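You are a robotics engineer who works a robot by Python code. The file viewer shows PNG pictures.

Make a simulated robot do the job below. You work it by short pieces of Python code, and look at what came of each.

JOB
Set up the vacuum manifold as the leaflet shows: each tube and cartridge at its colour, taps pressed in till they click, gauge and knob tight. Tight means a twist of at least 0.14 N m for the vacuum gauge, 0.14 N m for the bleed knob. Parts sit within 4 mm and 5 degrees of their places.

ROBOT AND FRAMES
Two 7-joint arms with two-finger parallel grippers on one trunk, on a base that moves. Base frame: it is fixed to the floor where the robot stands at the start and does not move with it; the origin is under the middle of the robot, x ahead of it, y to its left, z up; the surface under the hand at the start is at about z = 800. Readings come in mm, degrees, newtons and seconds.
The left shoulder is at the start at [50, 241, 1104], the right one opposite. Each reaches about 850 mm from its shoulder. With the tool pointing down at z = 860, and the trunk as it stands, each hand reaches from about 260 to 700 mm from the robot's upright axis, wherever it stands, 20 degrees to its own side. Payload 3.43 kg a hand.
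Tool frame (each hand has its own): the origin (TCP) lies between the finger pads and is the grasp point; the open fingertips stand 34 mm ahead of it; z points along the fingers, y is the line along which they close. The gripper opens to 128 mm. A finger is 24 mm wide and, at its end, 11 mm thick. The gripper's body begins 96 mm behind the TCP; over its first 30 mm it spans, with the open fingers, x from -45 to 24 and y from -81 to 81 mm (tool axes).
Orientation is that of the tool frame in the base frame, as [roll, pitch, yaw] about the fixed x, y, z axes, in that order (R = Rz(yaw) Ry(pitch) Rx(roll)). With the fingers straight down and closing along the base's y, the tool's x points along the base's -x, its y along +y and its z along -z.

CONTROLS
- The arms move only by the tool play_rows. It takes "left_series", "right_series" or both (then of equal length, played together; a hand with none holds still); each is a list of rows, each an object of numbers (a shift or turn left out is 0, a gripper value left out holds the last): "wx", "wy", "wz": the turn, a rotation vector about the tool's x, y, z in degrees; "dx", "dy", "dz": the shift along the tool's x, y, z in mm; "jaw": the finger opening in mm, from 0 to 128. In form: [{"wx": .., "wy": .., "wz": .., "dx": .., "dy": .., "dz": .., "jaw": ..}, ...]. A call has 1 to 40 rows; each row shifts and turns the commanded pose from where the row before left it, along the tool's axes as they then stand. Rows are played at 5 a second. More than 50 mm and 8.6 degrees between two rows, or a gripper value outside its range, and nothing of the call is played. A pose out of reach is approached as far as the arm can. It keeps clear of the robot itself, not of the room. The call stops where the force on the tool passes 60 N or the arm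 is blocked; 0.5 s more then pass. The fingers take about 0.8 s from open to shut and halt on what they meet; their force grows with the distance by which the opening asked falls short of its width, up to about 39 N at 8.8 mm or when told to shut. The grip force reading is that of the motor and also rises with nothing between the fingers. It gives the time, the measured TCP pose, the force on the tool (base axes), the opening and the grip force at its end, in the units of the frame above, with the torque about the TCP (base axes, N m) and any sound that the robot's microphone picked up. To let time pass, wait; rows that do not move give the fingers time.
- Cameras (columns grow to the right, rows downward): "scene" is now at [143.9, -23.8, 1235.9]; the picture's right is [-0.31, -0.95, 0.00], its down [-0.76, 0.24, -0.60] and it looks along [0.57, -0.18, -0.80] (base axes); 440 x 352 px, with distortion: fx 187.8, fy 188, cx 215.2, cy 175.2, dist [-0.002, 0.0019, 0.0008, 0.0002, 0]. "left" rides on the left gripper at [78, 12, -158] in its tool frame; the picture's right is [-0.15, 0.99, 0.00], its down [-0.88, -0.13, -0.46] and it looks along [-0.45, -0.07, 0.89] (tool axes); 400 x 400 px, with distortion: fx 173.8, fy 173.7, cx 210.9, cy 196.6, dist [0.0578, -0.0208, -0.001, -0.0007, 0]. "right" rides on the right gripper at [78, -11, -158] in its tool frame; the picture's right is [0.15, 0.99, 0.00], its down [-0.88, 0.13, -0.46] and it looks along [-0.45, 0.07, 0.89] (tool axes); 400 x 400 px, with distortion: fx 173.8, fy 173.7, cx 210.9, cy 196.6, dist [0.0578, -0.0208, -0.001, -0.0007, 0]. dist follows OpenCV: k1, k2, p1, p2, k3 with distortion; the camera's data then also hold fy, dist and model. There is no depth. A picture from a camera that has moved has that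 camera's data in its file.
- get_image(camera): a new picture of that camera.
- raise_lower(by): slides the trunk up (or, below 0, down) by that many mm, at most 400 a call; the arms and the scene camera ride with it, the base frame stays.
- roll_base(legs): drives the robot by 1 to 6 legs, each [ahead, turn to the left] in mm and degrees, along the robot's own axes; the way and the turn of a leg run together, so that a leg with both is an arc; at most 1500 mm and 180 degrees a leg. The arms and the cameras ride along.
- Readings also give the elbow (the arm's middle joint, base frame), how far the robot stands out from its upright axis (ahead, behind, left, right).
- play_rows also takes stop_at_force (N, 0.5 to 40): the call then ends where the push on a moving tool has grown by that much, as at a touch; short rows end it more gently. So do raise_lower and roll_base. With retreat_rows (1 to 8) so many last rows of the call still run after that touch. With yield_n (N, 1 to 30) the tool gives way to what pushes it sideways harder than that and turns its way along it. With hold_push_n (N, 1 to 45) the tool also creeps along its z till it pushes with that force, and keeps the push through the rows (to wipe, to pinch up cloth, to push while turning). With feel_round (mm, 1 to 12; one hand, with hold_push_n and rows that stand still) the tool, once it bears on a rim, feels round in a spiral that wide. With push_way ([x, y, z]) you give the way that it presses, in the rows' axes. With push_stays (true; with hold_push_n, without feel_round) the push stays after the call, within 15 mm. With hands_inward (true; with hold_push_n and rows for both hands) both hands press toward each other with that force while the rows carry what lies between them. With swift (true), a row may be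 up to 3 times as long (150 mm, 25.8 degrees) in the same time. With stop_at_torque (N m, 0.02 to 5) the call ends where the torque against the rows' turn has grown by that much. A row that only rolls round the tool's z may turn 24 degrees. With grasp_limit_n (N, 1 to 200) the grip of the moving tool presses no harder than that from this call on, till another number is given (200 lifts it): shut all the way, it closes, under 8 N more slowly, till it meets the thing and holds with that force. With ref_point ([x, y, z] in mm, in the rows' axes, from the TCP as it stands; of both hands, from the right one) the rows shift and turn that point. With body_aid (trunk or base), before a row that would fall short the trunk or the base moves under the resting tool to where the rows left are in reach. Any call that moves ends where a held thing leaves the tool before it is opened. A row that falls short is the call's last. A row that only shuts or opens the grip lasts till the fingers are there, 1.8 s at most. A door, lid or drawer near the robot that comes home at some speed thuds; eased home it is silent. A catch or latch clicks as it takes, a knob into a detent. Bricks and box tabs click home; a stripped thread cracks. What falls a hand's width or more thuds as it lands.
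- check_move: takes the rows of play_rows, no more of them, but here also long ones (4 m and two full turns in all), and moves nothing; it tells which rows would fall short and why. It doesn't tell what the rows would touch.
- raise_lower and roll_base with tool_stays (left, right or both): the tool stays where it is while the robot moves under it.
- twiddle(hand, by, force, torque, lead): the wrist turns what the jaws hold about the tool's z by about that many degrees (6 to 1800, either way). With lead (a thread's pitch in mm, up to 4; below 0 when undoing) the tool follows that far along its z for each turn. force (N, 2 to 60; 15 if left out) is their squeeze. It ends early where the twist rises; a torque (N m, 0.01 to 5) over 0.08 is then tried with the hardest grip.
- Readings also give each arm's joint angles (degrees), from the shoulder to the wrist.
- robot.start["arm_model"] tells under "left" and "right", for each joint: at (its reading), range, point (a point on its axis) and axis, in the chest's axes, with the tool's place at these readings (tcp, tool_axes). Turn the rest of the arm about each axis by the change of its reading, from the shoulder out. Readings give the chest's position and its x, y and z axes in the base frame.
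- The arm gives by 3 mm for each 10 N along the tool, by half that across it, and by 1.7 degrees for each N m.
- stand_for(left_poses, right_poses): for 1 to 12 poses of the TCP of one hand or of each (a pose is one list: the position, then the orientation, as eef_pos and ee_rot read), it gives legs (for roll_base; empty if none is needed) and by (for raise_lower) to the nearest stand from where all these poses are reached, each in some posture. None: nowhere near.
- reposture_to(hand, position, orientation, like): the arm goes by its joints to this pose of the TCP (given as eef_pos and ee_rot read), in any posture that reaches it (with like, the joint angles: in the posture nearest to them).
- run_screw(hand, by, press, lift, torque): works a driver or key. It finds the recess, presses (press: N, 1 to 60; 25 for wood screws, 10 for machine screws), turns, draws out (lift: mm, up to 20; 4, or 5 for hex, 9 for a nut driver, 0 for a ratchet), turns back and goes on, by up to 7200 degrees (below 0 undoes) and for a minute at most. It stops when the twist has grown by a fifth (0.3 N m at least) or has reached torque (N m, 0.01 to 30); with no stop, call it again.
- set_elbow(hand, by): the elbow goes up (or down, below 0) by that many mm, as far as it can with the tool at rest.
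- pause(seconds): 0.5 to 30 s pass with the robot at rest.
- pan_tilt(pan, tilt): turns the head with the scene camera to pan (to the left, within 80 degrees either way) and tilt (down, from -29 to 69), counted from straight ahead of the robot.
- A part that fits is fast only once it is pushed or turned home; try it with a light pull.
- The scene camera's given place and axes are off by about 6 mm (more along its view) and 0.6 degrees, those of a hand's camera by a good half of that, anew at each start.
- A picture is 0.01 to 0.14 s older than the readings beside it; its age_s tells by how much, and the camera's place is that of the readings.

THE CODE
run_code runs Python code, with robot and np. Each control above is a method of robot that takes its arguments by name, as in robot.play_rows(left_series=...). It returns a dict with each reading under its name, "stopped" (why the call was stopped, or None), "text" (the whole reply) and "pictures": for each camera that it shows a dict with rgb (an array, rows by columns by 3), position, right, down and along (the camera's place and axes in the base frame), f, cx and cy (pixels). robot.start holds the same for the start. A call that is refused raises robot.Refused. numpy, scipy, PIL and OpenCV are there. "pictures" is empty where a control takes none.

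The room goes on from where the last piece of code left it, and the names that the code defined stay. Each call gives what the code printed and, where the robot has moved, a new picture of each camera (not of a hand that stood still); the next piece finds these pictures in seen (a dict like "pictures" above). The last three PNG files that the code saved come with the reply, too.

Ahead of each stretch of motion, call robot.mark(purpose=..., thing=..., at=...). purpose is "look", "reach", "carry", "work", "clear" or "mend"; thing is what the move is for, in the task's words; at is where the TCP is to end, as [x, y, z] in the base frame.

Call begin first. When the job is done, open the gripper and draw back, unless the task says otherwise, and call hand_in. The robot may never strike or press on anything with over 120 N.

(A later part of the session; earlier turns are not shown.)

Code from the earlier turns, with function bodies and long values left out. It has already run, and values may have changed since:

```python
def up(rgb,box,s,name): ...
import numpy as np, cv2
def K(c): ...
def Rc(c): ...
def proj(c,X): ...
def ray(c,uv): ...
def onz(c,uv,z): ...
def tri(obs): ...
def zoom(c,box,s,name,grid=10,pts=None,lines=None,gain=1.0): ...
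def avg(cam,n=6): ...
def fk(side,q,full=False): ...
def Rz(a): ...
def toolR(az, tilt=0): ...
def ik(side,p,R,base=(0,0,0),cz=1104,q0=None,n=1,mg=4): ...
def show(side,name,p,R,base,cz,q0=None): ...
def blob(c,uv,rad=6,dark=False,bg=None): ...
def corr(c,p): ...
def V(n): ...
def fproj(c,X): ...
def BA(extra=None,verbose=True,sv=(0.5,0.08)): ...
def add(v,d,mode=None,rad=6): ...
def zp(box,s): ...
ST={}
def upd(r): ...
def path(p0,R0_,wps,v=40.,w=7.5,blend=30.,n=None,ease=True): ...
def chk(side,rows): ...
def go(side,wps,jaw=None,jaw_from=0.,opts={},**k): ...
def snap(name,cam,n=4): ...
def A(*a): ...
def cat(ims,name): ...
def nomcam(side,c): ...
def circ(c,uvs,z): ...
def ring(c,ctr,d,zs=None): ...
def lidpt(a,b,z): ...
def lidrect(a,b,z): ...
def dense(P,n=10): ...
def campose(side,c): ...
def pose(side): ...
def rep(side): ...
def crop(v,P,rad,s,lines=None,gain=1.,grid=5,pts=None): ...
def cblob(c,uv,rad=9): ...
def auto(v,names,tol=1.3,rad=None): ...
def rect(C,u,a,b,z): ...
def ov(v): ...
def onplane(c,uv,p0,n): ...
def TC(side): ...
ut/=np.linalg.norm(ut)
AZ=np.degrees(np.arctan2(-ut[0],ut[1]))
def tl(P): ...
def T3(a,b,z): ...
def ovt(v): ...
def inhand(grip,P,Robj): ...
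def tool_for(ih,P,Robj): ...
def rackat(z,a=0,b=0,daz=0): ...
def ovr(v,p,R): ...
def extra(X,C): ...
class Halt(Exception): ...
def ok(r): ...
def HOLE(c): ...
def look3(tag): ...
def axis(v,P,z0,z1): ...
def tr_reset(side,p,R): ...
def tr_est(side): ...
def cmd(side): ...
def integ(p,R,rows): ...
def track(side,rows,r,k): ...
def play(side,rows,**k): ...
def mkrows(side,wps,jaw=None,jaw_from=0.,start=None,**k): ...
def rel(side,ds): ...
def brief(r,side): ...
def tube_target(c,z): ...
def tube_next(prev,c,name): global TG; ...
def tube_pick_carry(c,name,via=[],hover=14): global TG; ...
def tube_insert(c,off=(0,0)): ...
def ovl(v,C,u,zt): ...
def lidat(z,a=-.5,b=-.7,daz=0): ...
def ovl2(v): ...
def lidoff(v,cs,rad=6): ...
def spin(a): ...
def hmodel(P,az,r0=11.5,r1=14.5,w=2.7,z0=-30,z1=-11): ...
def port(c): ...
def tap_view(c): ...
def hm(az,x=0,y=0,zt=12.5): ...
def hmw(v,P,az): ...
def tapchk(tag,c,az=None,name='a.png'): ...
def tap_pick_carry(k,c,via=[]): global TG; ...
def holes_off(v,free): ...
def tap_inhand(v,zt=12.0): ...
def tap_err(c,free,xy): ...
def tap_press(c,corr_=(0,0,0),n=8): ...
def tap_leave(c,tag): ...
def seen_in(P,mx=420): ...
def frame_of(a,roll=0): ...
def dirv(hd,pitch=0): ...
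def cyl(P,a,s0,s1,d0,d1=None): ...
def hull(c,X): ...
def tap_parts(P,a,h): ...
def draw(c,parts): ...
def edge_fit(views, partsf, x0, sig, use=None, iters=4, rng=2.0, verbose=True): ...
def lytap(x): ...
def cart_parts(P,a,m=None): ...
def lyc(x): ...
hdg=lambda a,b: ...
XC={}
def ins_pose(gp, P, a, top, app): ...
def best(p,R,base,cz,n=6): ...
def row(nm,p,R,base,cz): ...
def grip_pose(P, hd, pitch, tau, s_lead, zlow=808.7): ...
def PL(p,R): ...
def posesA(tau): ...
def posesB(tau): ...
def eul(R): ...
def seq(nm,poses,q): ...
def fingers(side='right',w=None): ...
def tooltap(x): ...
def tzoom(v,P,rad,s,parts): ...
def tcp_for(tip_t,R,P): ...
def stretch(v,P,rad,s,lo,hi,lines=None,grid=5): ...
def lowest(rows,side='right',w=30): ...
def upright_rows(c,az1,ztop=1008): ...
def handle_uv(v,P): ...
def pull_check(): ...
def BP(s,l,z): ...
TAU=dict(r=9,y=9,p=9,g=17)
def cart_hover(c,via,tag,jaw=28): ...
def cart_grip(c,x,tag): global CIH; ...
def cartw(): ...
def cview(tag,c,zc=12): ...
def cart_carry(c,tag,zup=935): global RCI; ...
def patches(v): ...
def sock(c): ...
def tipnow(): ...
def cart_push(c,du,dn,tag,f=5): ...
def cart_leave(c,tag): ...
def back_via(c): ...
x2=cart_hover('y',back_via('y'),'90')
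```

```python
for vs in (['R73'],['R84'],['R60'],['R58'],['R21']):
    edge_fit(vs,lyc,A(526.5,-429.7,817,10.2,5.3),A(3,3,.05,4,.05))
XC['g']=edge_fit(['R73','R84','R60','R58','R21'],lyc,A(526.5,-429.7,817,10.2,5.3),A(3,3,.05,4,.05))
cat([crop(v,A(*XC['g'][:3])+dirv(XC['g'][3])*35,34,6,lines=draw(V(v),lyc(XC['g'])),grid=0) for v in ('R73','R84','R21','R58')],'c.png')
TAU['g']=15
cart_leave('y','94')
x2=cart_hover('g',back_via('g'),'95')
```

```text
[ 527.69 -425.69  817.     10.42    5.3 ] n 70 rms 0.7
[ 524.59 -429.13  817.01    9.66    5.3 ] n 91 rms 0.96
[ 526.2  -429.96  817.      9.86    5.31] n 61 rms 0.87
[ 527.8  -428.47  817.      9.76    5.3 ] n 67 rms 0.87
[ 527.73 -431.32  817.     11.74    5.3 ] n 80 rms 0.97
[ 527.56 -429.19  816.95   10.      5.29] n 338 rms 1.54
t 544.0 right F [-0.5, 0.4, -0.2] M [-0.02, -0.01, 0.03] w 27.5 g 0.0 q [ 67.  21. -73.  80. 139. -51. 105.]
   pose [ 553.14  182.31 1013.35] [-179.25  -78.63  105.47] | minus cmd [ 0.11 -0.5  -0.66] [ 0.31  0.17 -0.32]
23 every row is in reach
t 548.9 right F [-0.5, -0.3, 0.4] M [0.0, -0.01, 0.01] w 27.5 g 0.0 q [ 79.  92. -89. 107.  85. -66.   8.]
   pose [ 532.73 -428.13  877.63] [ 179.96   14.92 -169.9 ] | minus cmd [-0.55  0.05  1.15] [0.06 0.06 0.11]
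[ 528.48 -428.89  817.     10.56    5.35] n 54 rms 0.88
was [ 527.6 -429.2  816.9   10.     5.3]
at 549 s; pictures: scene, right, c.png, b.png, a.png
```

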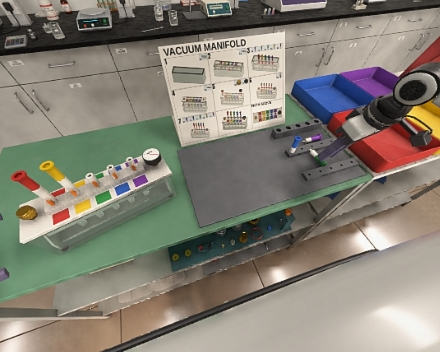

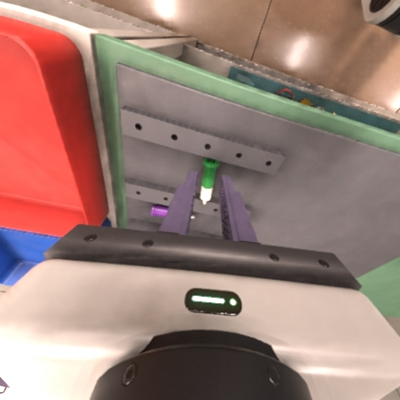

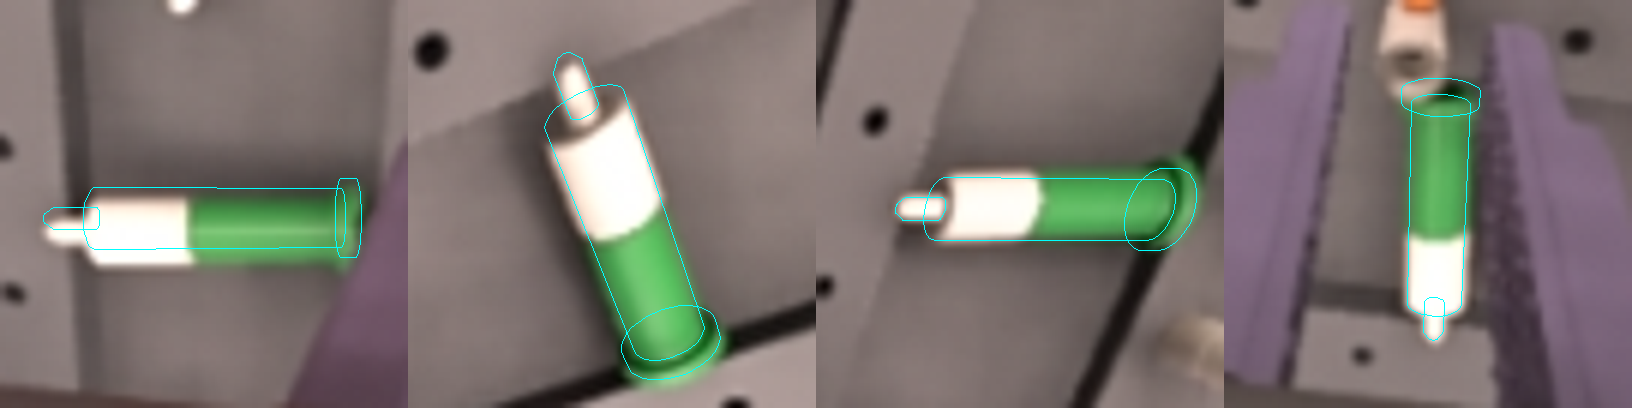

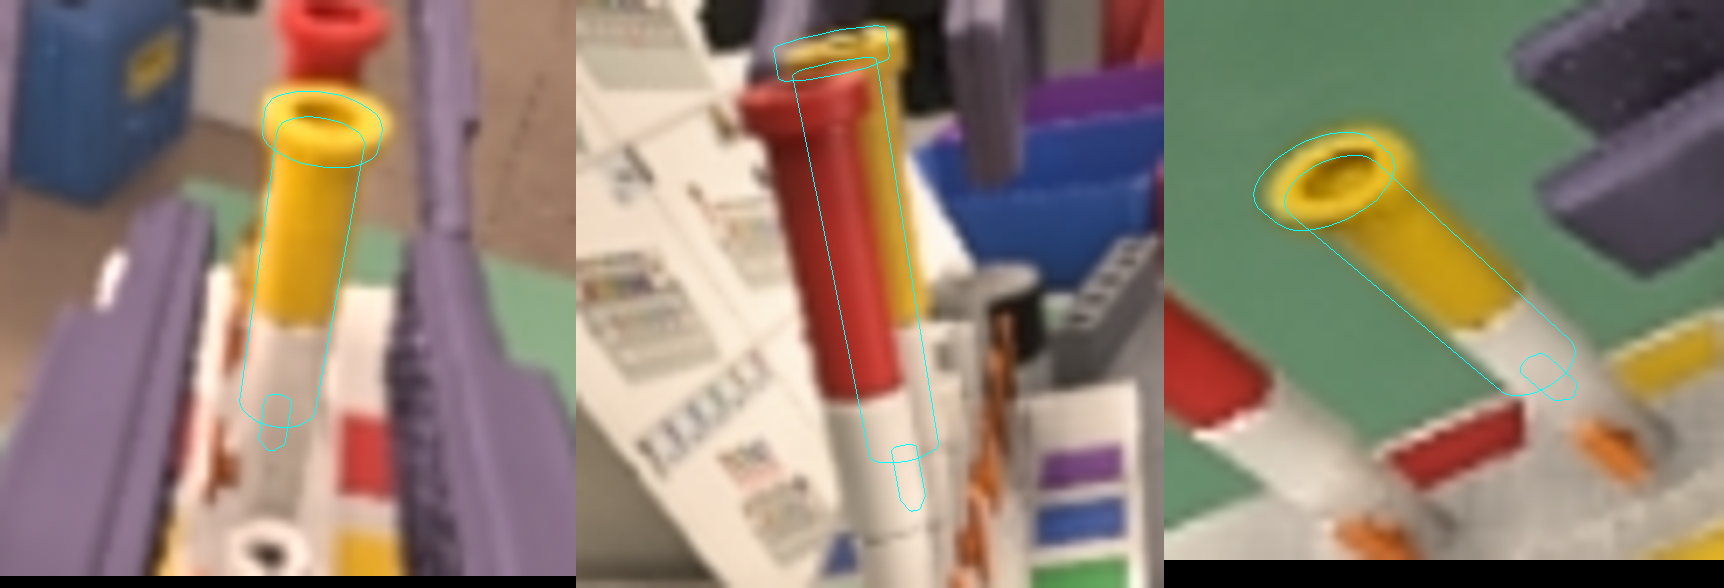

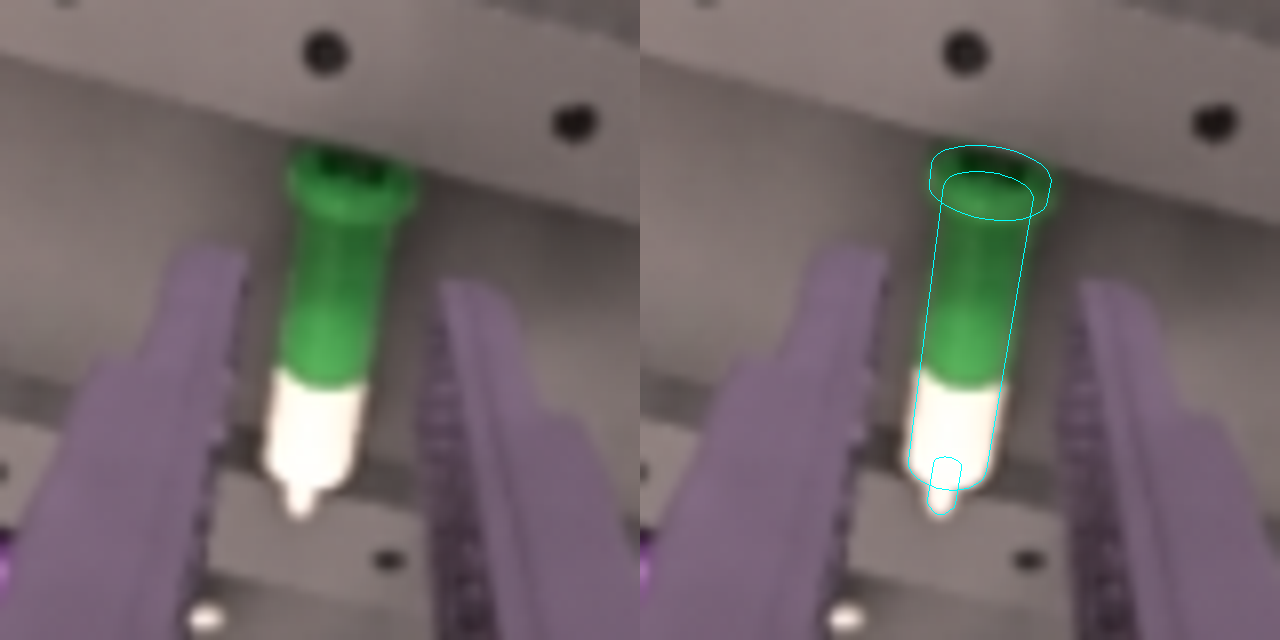

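```python
cart_grip('g',x2,'96')
```

```text
t 550.7 right F [-0.6, -0.1, 1.4] M [0.01, 0.02, 0.02] w 27.5 g 0.0 q [ 76.  88. -91. 104.  84. -61.   8.]
   pose [ 544.26 -427.64  843.79] [-179.97   14.86 -169.44] | minus cmd [ 0.96 -1.01 -0.62] [-0.05  0.1  -0.01]
t 551.9 right F [-0.4, -0.3, 0.5] M [-0.02, -0.02, 0.0] w 13.8 g 39.2 q [ 76.  88. -91. 104.  84. -61.   8.]
    right_mean force: [-0.11, 0.14, 0.16]
   pose [ 544.17 -427.66  843.68] [-179.96   14.86 -169.44] | minus cmd [ 0.7  -0.81 -0.64] [-0.04  0.07 -0.02]
in hand top [21.79  1.22 22.15] axis [-0.99  0.    0.17] tip [-48.23   1.23  33.89]
t 552.9 right F [-0.6, 0.1, -0.6] M [-0.02, 0.0, 0.0] w 13.8 g 39.0 q [ 77.  89. -89. 104.  85. -64.   8.]
   pose [ 543.83 -425.69  861.54] [-180.     14.94 -169.47] | minus cmd [ 0.3   0.97 -0.65] [ 0.01 -0.01 -0.05]
at 553 s; pictures: scene, right, a.png
```

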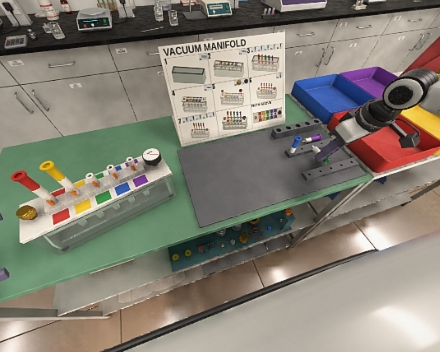

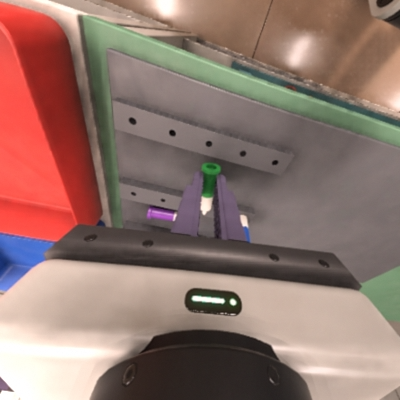

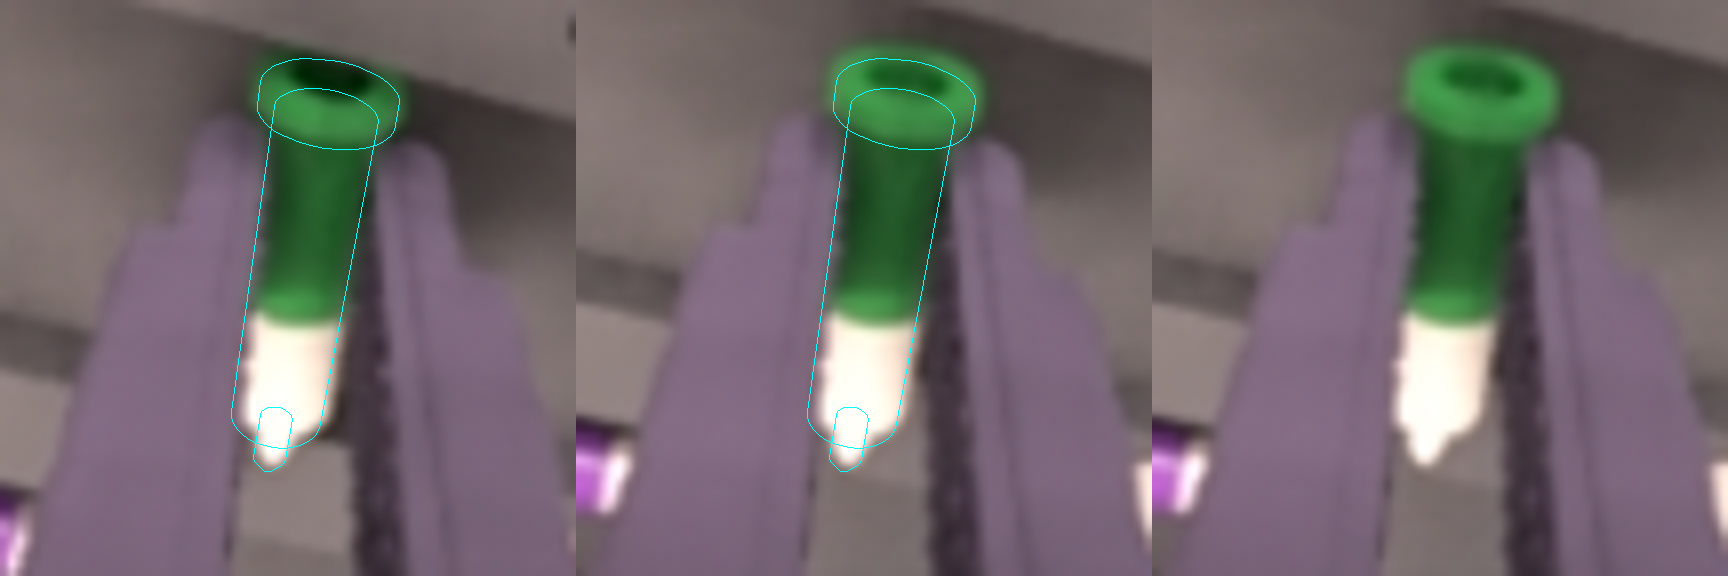

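```python
CIH=(CIH[0]+A(1.5,0,0),CIH[1])
cart_carry('g','97')
```

```text
31 [ 555.3  179.6 1021.2] every row is in reach
t 559.5 right F [-0.3, -0.1, 1.0] M [0.0, -0.04, 0.01] w 13.8 g 38.2 q [ 66.  20. -70.  80. 139. -52. 104.]
   pose [ 556.12  180.08 1020.19] [176.85 -80.56 109.51] | minus cmd [ 0.71  0.42 -0.8 ] [ 0.24 -0.45 -0.08]
tip - socket (u,n,z) [[0.3 1.5 8. ]]
at 560 s; pictures: scene, right, a.png, b.png
```

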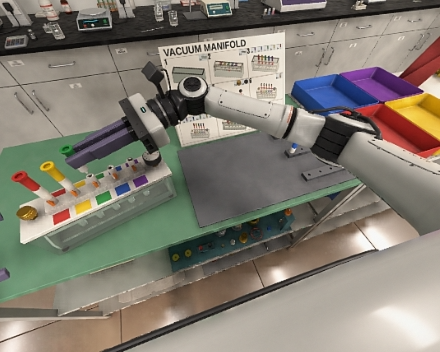

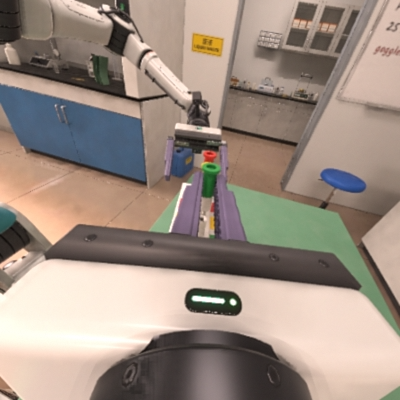

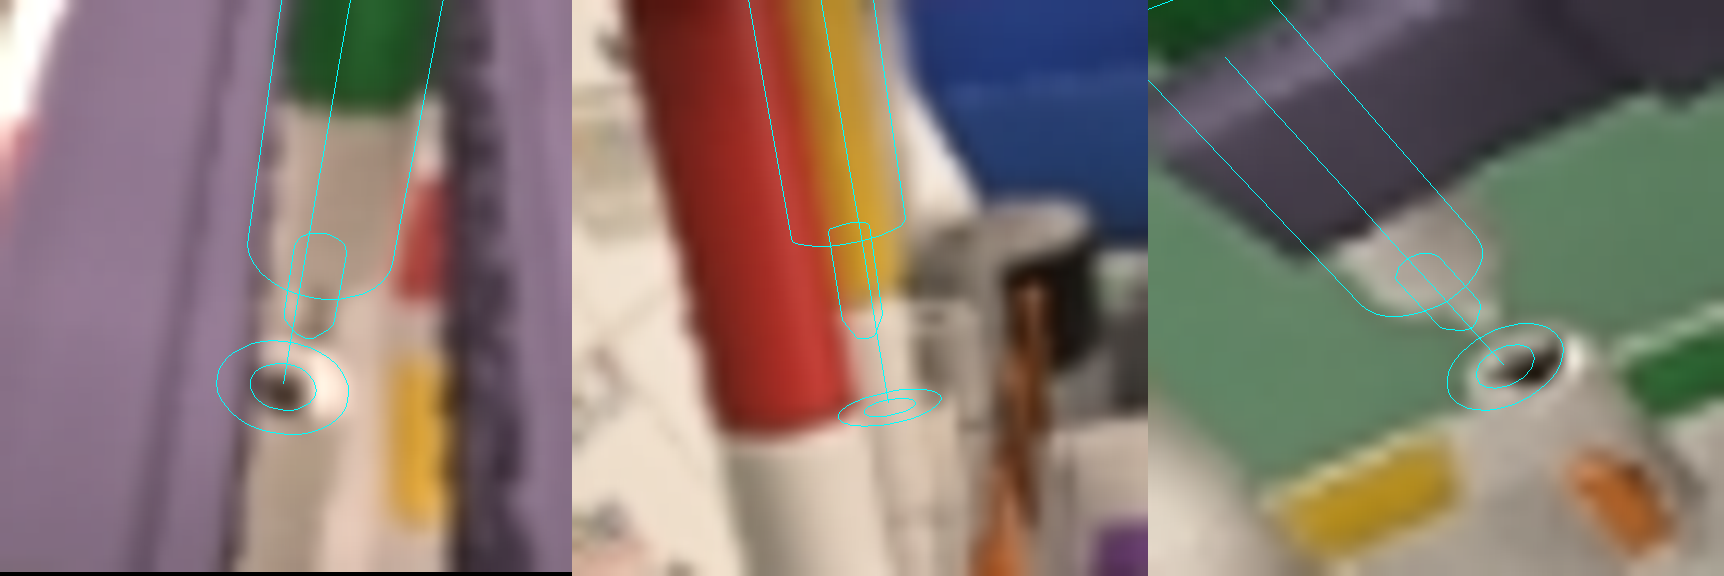

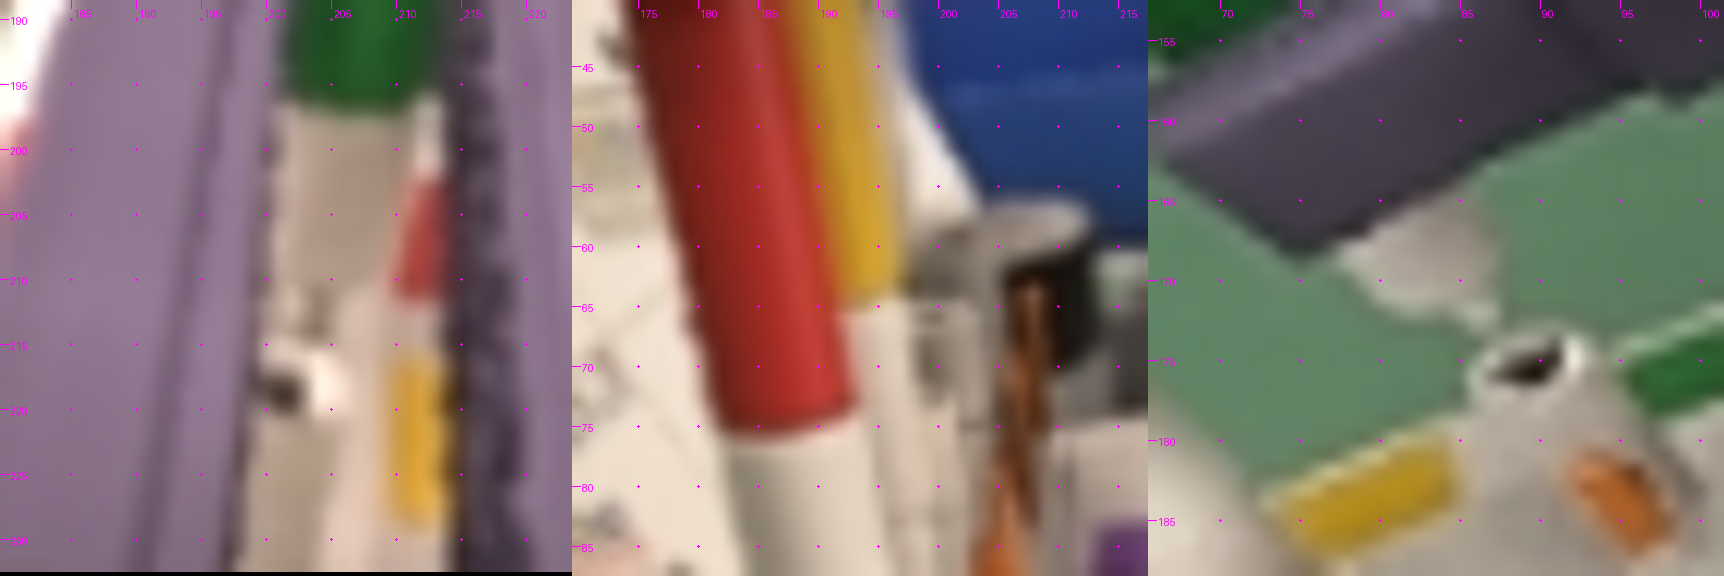

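```python
r=cart_push('g',-.5,-1.8,'98')
```

```text
t 562.3 right F [1.0, 0.3, 0.0] M [0.01, -0.02, -0.04] w 13.8 g 38.8 q [ 63.  20. -70.  79. 139. -52. 102.]
    stopped in row 11 (right hand): the force on the tool changed by as much as was asked; the commanded pose now lies on the row's line, as far along as the tool got
   pose [ 554.93  177.82 1002.31] [179.36 -80.62 106.68] | minus cmd [0. 0. 0.] [ 0.16 -0.04 -0.43]
tip - socket (u,n,z) [[-1.5 -0.5 -9.8]]
at 562 s; pictures: scene, right, a.png, b.png
```

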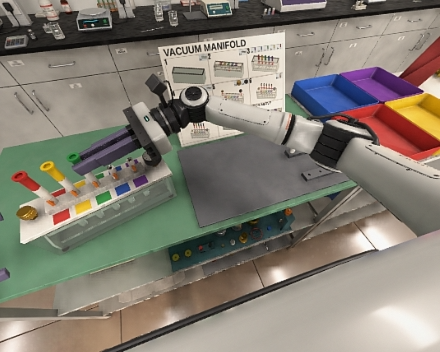

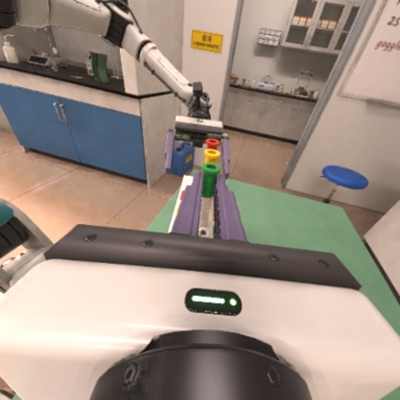

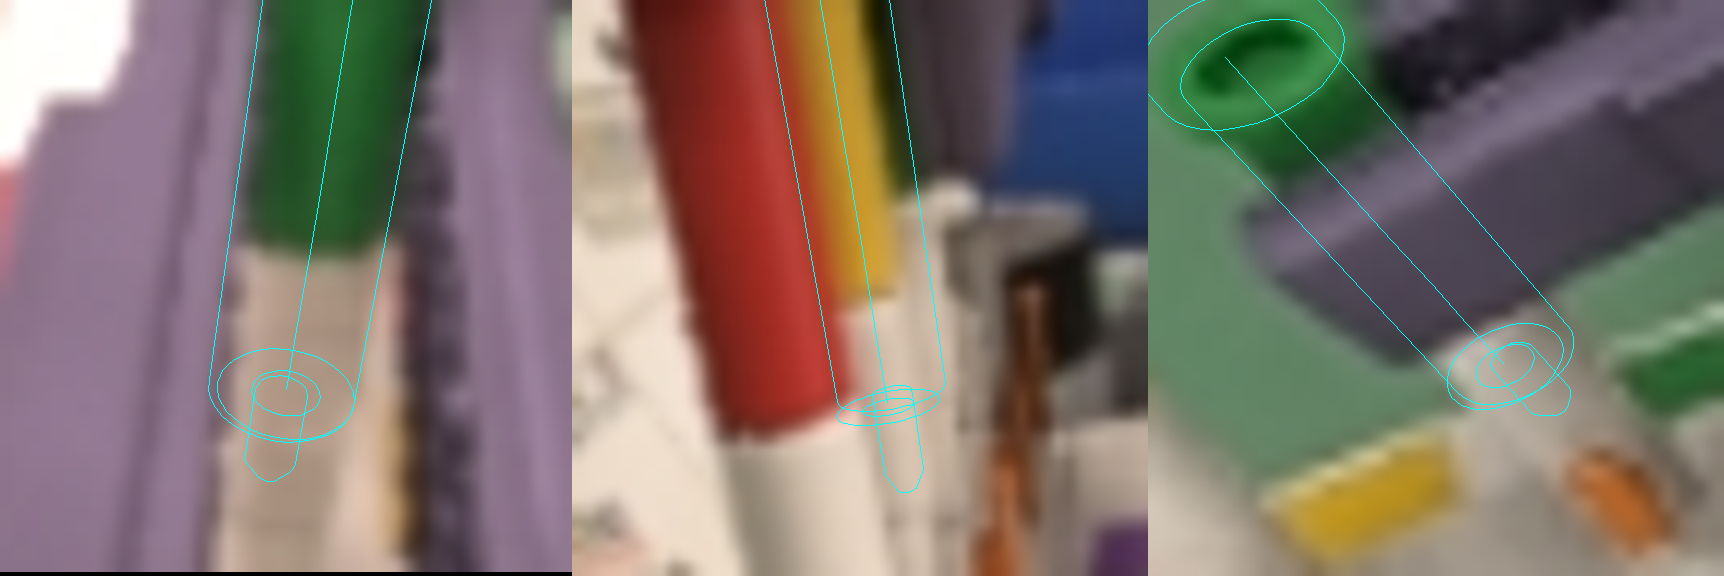

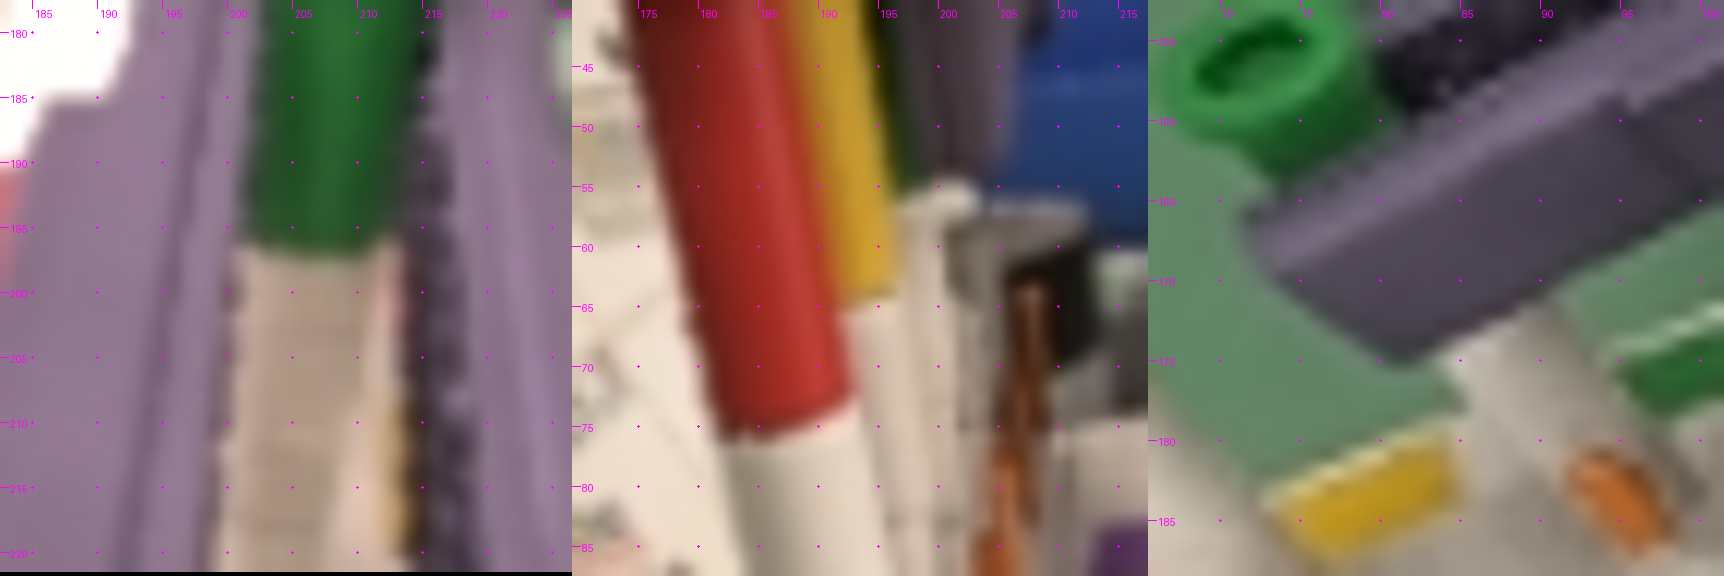

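```python
def stc(x): return cart_parts(A(*x[:3]),A(0,0,-1))[:2]
xb=edge_fit(['R84','R85','R85g'],stc,A(605.3,-355.5,879.8),A(3,3,.3),use=[0])
def blue_pose(x,tilt=57,app=65):
    R=toolR(app+180,-tilt); C=A(x[0],x[1],x[2]-12.5)   # finger's upper edge crosses the axis here
    return C-R@A(12,0,34-15),R
gp=blue_pose(xb); print(gp[0]); zt=gp[1][:,2]
cart_leave('g','99')
robot.mark(purpose='reach',thing='blue cartridge',at=gp[0].round().tolist())
rows=mkrows('right',[((590,-60,1030),toolR(AZ-90-12,-72)),((580,-340,965),gp[1]),(gp[0]-zt*48+[0,0,22],gp[1]),(gp[0]-zt*30,gp[1])],jaw=30,v=36,w=8,blend=40)
t=chk('right',rows+[dict(dz=31)]); print(len(rows),t)
p,R=cmd('right'); dmin=1e9
for r_ in rows:
    p,R=integ(p,R,[r_]); F_=A(*[p+R@A(x,y,z) for x in(-12,12) for y in(-26,-15,15,26) for z in(34,0,-40,-90)]); print(p.round(),F_[:,2].min().round(),end=' | ')
if 'every row' in t:
    ok(play('right',rows)); look3('100')
    xb2=edge_fit(['R100'],stc,xb,A(3,3,.3))
    cat([crop('R100',A(*xb)-[0,0,25],40,8,lines=L,grid=0) for L in (None,draw(V('R100'),stc(xb2)))],'a.png')
```

```text
[ 603.31 -355.    880.99] n 151 rms 1.33
[ 593.81 -375.37  868.77]
t 564.3 right F [-0.7, -0.3, 0.7] M [0.01, -0.01, -0.01] w 27.5 g 0.0 q [ 63.  24. -68.  80. 140. -56. 102.]
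   pose [ 563.69  145.47 1007.17] [179.63 -80.57 106.5 ] | minus cmd [-0.37 -0.1  -0.39] [ 0.1  -0.   -0.32]
20 every row is in reach
[ 566.  134. 1009.] 991.0 | [ 569.  109. 1012.] 993.0 | [ 573.   75. 1015.] 996.0 | [ 577.   42. 1019.] 999.0 | [ 581.    8. 1023.] 1002.0 | [ 586.  -25. 1026.] 1005.0 | [ 588.  -59. 1027.] 1005.0 | [ 589.  -92. 1023.] 1000.0 | [ 588. -125. 1015.] 991.0 | [ 587. -158. 1007.] 982.0 | [ 585. -191. 1000.] 974.0 | [ 584. -224.  992.] 965.0 | [ 583. -257.  984.] 957.0 | [ 582. -290.  977.] 949.0 | [ 581. -323.  968.] 940.0 | [ 579. -353.  955.] 926.0 | [ 578. -382.  937.] 908.0 | [ 578. -406.  917.] 888.0 | [ 581. -403.  896.] 867.0 | [ 583. -398.  885.] 857.0 | t 568.7 right F [-0.1, 0.4, -0.7] M [-0.02, 0.05, 0.0] w 29.7 g 0.1 q [ 44.  80. -64.  69. 152. -69.  80.]
   pose [ 581.97 -398.37  883.76] [-179.53  -57.24   64.65] | minus cmd [-0.72 -0.15 -0.81] [0.31 0.12 0.06]
[ 604.27 -354.39  880.98] n 88 rms 0.59
at 569 s; pictures: scene, right, b.png, a.png
```

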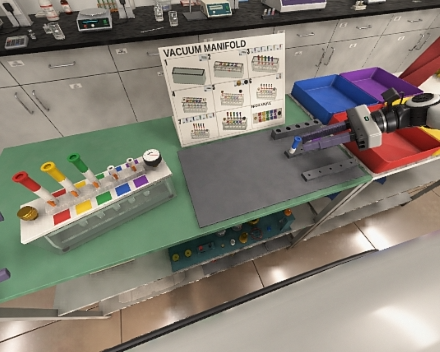

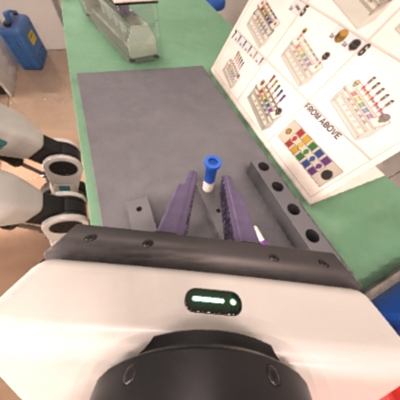

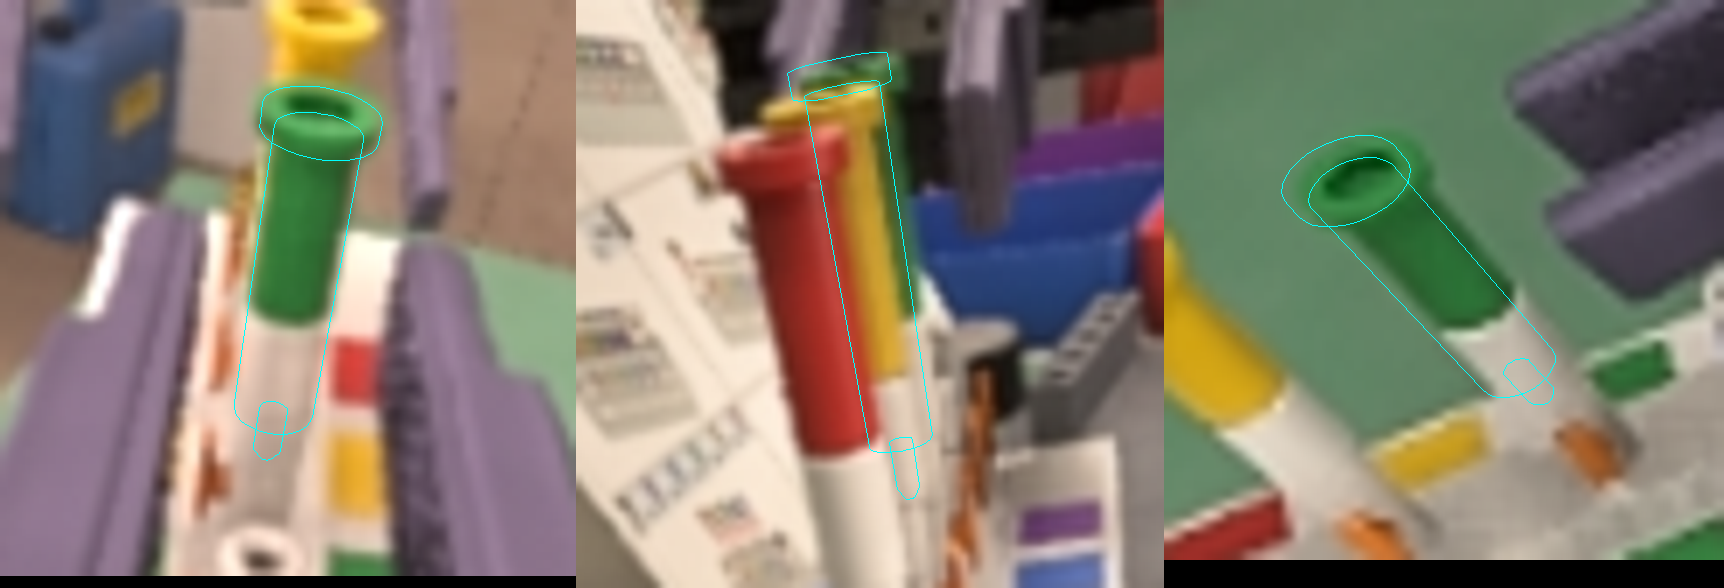

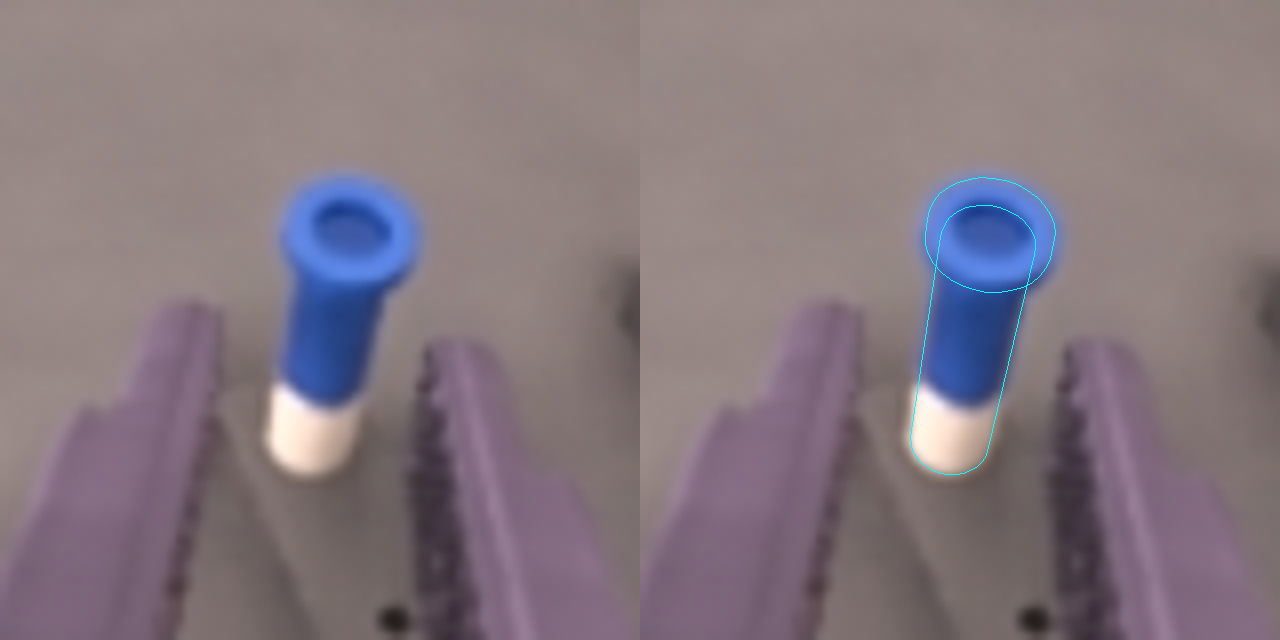

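```python
xb=A(604.3,-354.3,880.5); gp=blue_pose(xb)
pm,_=pose('right'); pc,_=cmd('right'); off=(pc-pm)*.5
r=ok(play('right',mkrows('right',[(gp[0]+off,gp[1])],v=9),stop_at_force=3)); snap('R101','right')
x3=edge_fit(['R101'],stc,xb,A(3,3,.3),use=[0]); p,R=pose('right'); Pt=R.T@(x3-p); print('top in tool',Pt)
if abs(Pt[1])>3: raise Halt('off')
ok(play('right',[dict(dy=float(Pt[1])*.8,jaw=20),dict(jaw=0)])); snap('R101g','right'); G=pose('right')
if not 12<ST['right_width']<16.5: raise Halt('width')
Pt[1]=0; a=G[1].T@A(0,0,-1); a[1]=0; CIH=(Pt,a/np.linalg.norm(a)); print(CIH)
H=port('b'); robot.mark(purpose='carry',thing='blue cartridge',at=(A(H[0],H[1],1008)-23*ut).round().tolist())
r=play('right',rel('right',[[0,0,3],[0,0,5],[0,0,5],[0,0,5]]),stop_at_force=8); look3('102')
cat([tzoom(v,CIH[0]+CIH[1]*35,36,8,cart_parts(*CIH)) for v in('R101g','R102')]+[crop('S102',xb-[0,0,15],18,16,lines=draw(V('S102'),cartw()),grid=0)],'a.png')
```

```text
t 570.5 right F [0.7, 0.7, -0.1] M [-0.01, 0.01, 0.03] w 29.7 g 0.1 q [ 44.  78. -64.  70. 151. -64.  81.]
   pose [ 594.4  -374.32  868.01] [-179.68  -57.13   64.66] | minus cmd [-0.53  0.2  -0.46] [ 0.18  0.1  -0.06]
[ 605.25 -354.29  880.61] n 41 rms 0.56
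top in tool [22.93  1.3  12.26]
t 571.5 right F [0.3, 0.0, 0.3] M [0.01, -0.02, 0.0] w 14.1 g 39.1 q [ 49.  78. -70.  70. 152. -64.  80.]
   pose [ 595.88 -375.79  868.82] [-179.89  -57.19   64.74] | minus cmd [ 0.04 -0.68  0.31] [ 0.18 -0.03 -0.15]
(array([22.93,  0.  , 12.26]), array([-0.84,  0.  ,  0.54]))
t 572.6 right F [-0.2, -0.9, -0.1] M [0.02, 0.02, 0.0] w 14.1 g 39.0 q [ 51.  80. -69.  72. 151. -65.  83.]
   pose [ 596.8  -376.4   887.28] [-179.81  -57.04   64.67] | minus cmd [ 0.86 -1.08  0.71] [ 0.04  0.08 -0.14]
at 573 s; pictures: scene, right, a.png
```

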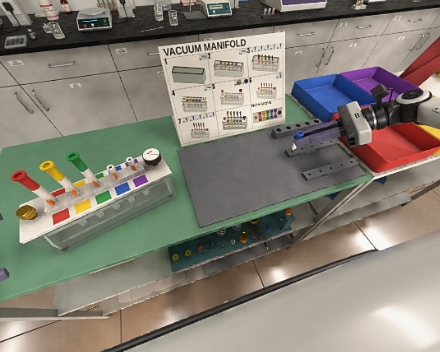

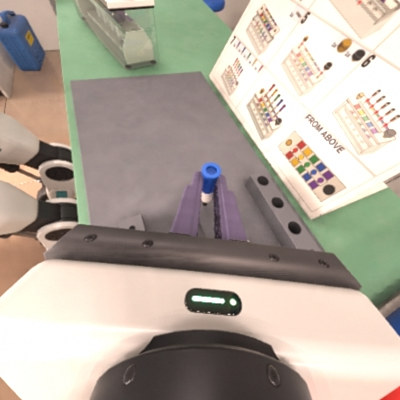

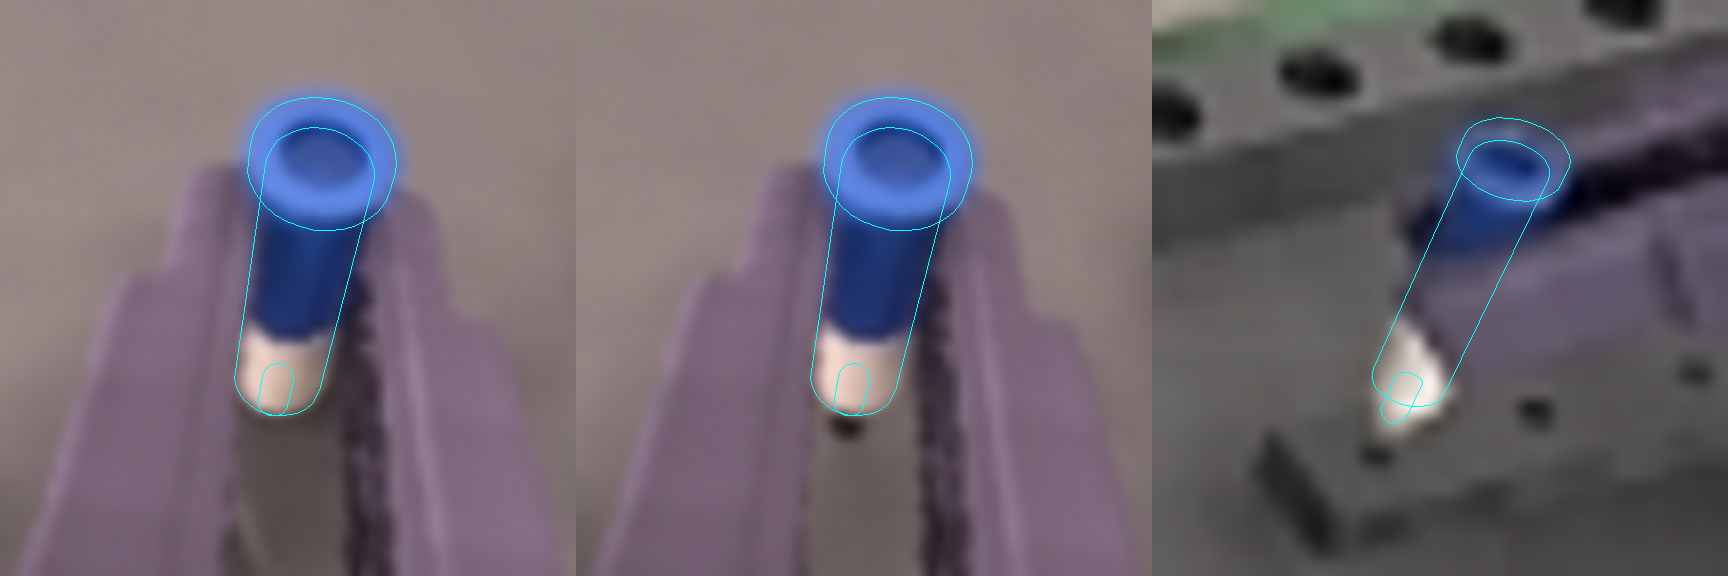

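```python
c='b'; tilt=np.degrees(np.arccos(CIH[1][2])); RCI=toolR(AZ-90,-tilt); tip=CIH[0]+CIH[1]*71
hov=tcp_for(tip,RCI,sock(c)+[0,0,9]); p,R=cmd('right'); end=hov+[0,0,18]
rows=mkrows('right',[(p+[0,5,45],R),(A(600,-60,end[2]+4),toolR(AZ-90-8,-tilt)),(end,RCI),(hov,RCI)],v=28,w=7.5,blend=25)
t=chk('right',rows+rel('right',[[0,0,0]])); print(len(rows),hov,t)
if 'every row' in t:
    ok(play('right',rows)); look3('103'); cview('103','b')
```

```text
24 [ 566.45  142.6  1027.87] every row is in reach
t 577.9 right F [0.2, 0.3, 0.1] M [-0.01, -0.02, 0.0] w 14.2 g 39.0 q [ 79.  23. -74.  83. 122. -62. 126.]
   pose [ 565.6   143.72 1028.74] [179.94 -57.13 106.26] | minus cmd [-0.7   0.96  0.76] [-0.05 -0.03 -0.28]
tip - socket (u,n,z) [[ 1.3 -0.4  9.8]]
at 578 s; pictures: scene, right, a.png, b.png
```

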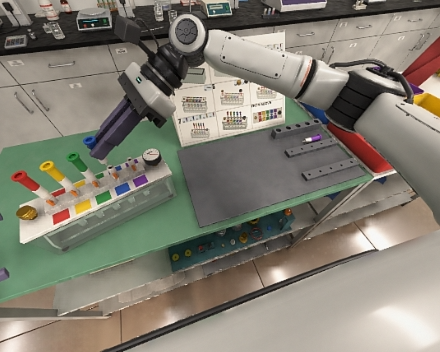

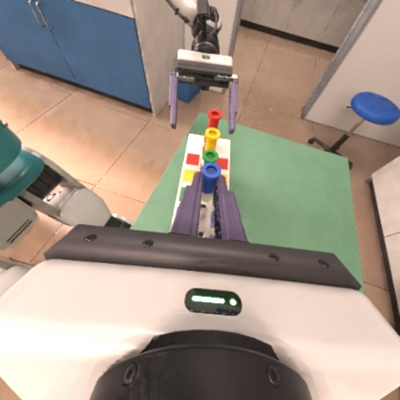

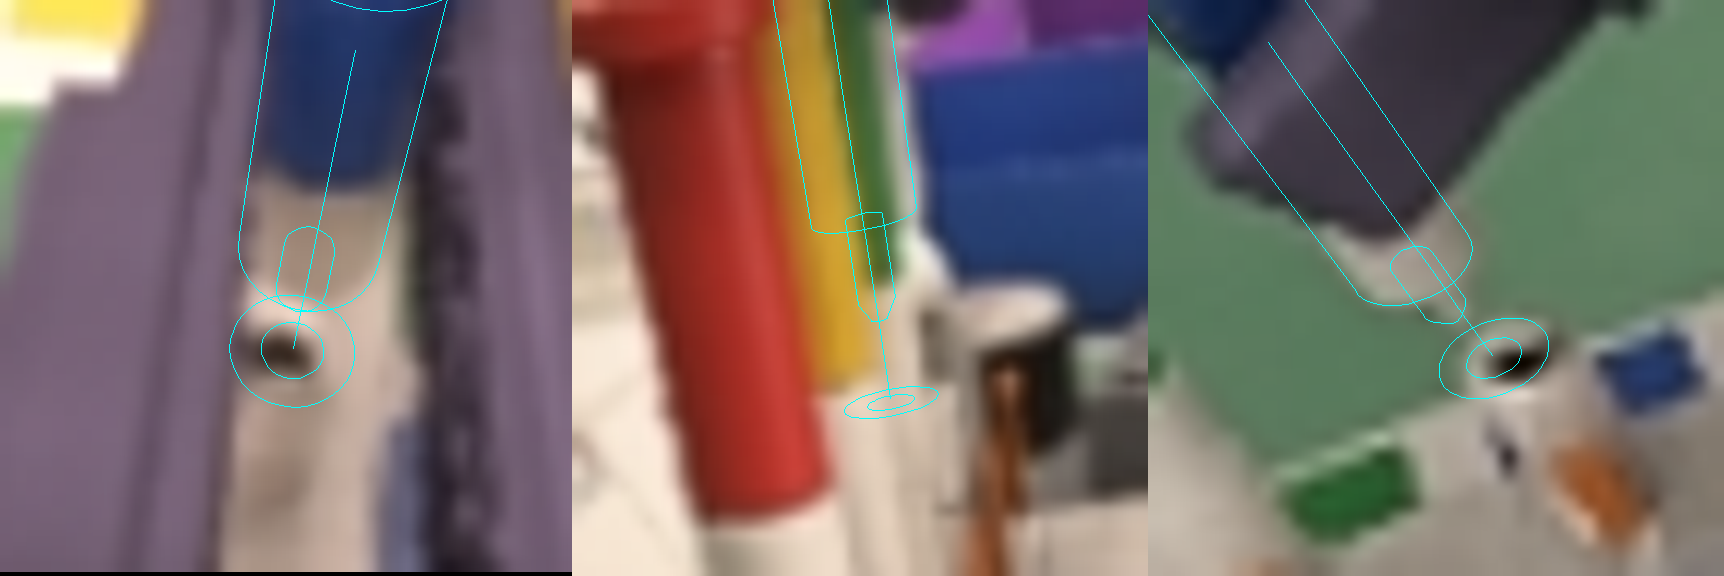

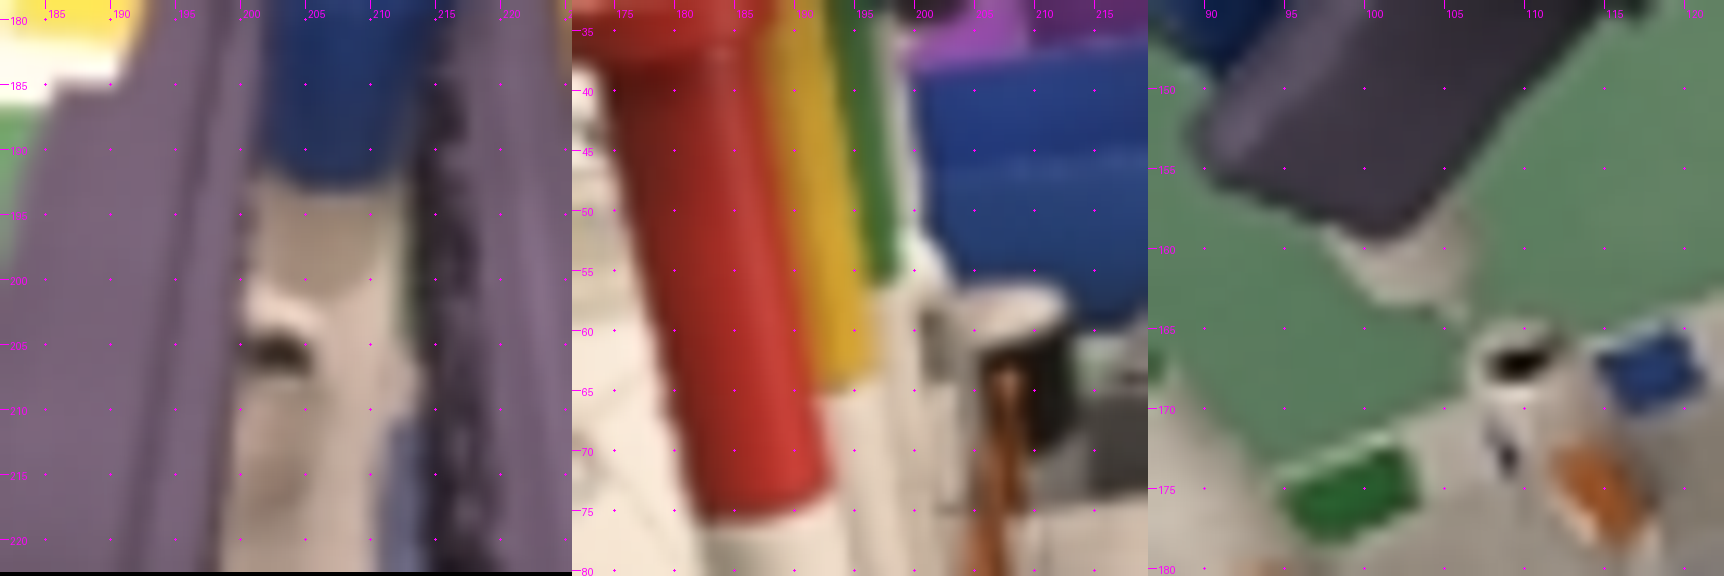

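```python
r=cart_push('b',-1.7,-1.0,'104')
```

```text
t 580.7 right F [-0.9, 0.1, 0.2] M [0.01, 0.0, -0.04] w 14.2 g 38.8 q [ 77.  23. -74.  83. 121. -61. 124.]
    stopped in row 12 (right hand): the force on the tool changed by as much as was asked; the commanded pose now lies on the row's line, as far along as the tool got
   pose [ 566.6   141.45 1008.39] [179.75 -57.15 106.39] | minus cmd [-0.  0.  0.] [ 0.01 -0.12 -0.29]
tip - socket (u,n,z) [[ -1.2   0.1 -10.5]]
at 581 s; pictures: scene, right, a.png, b.png
```

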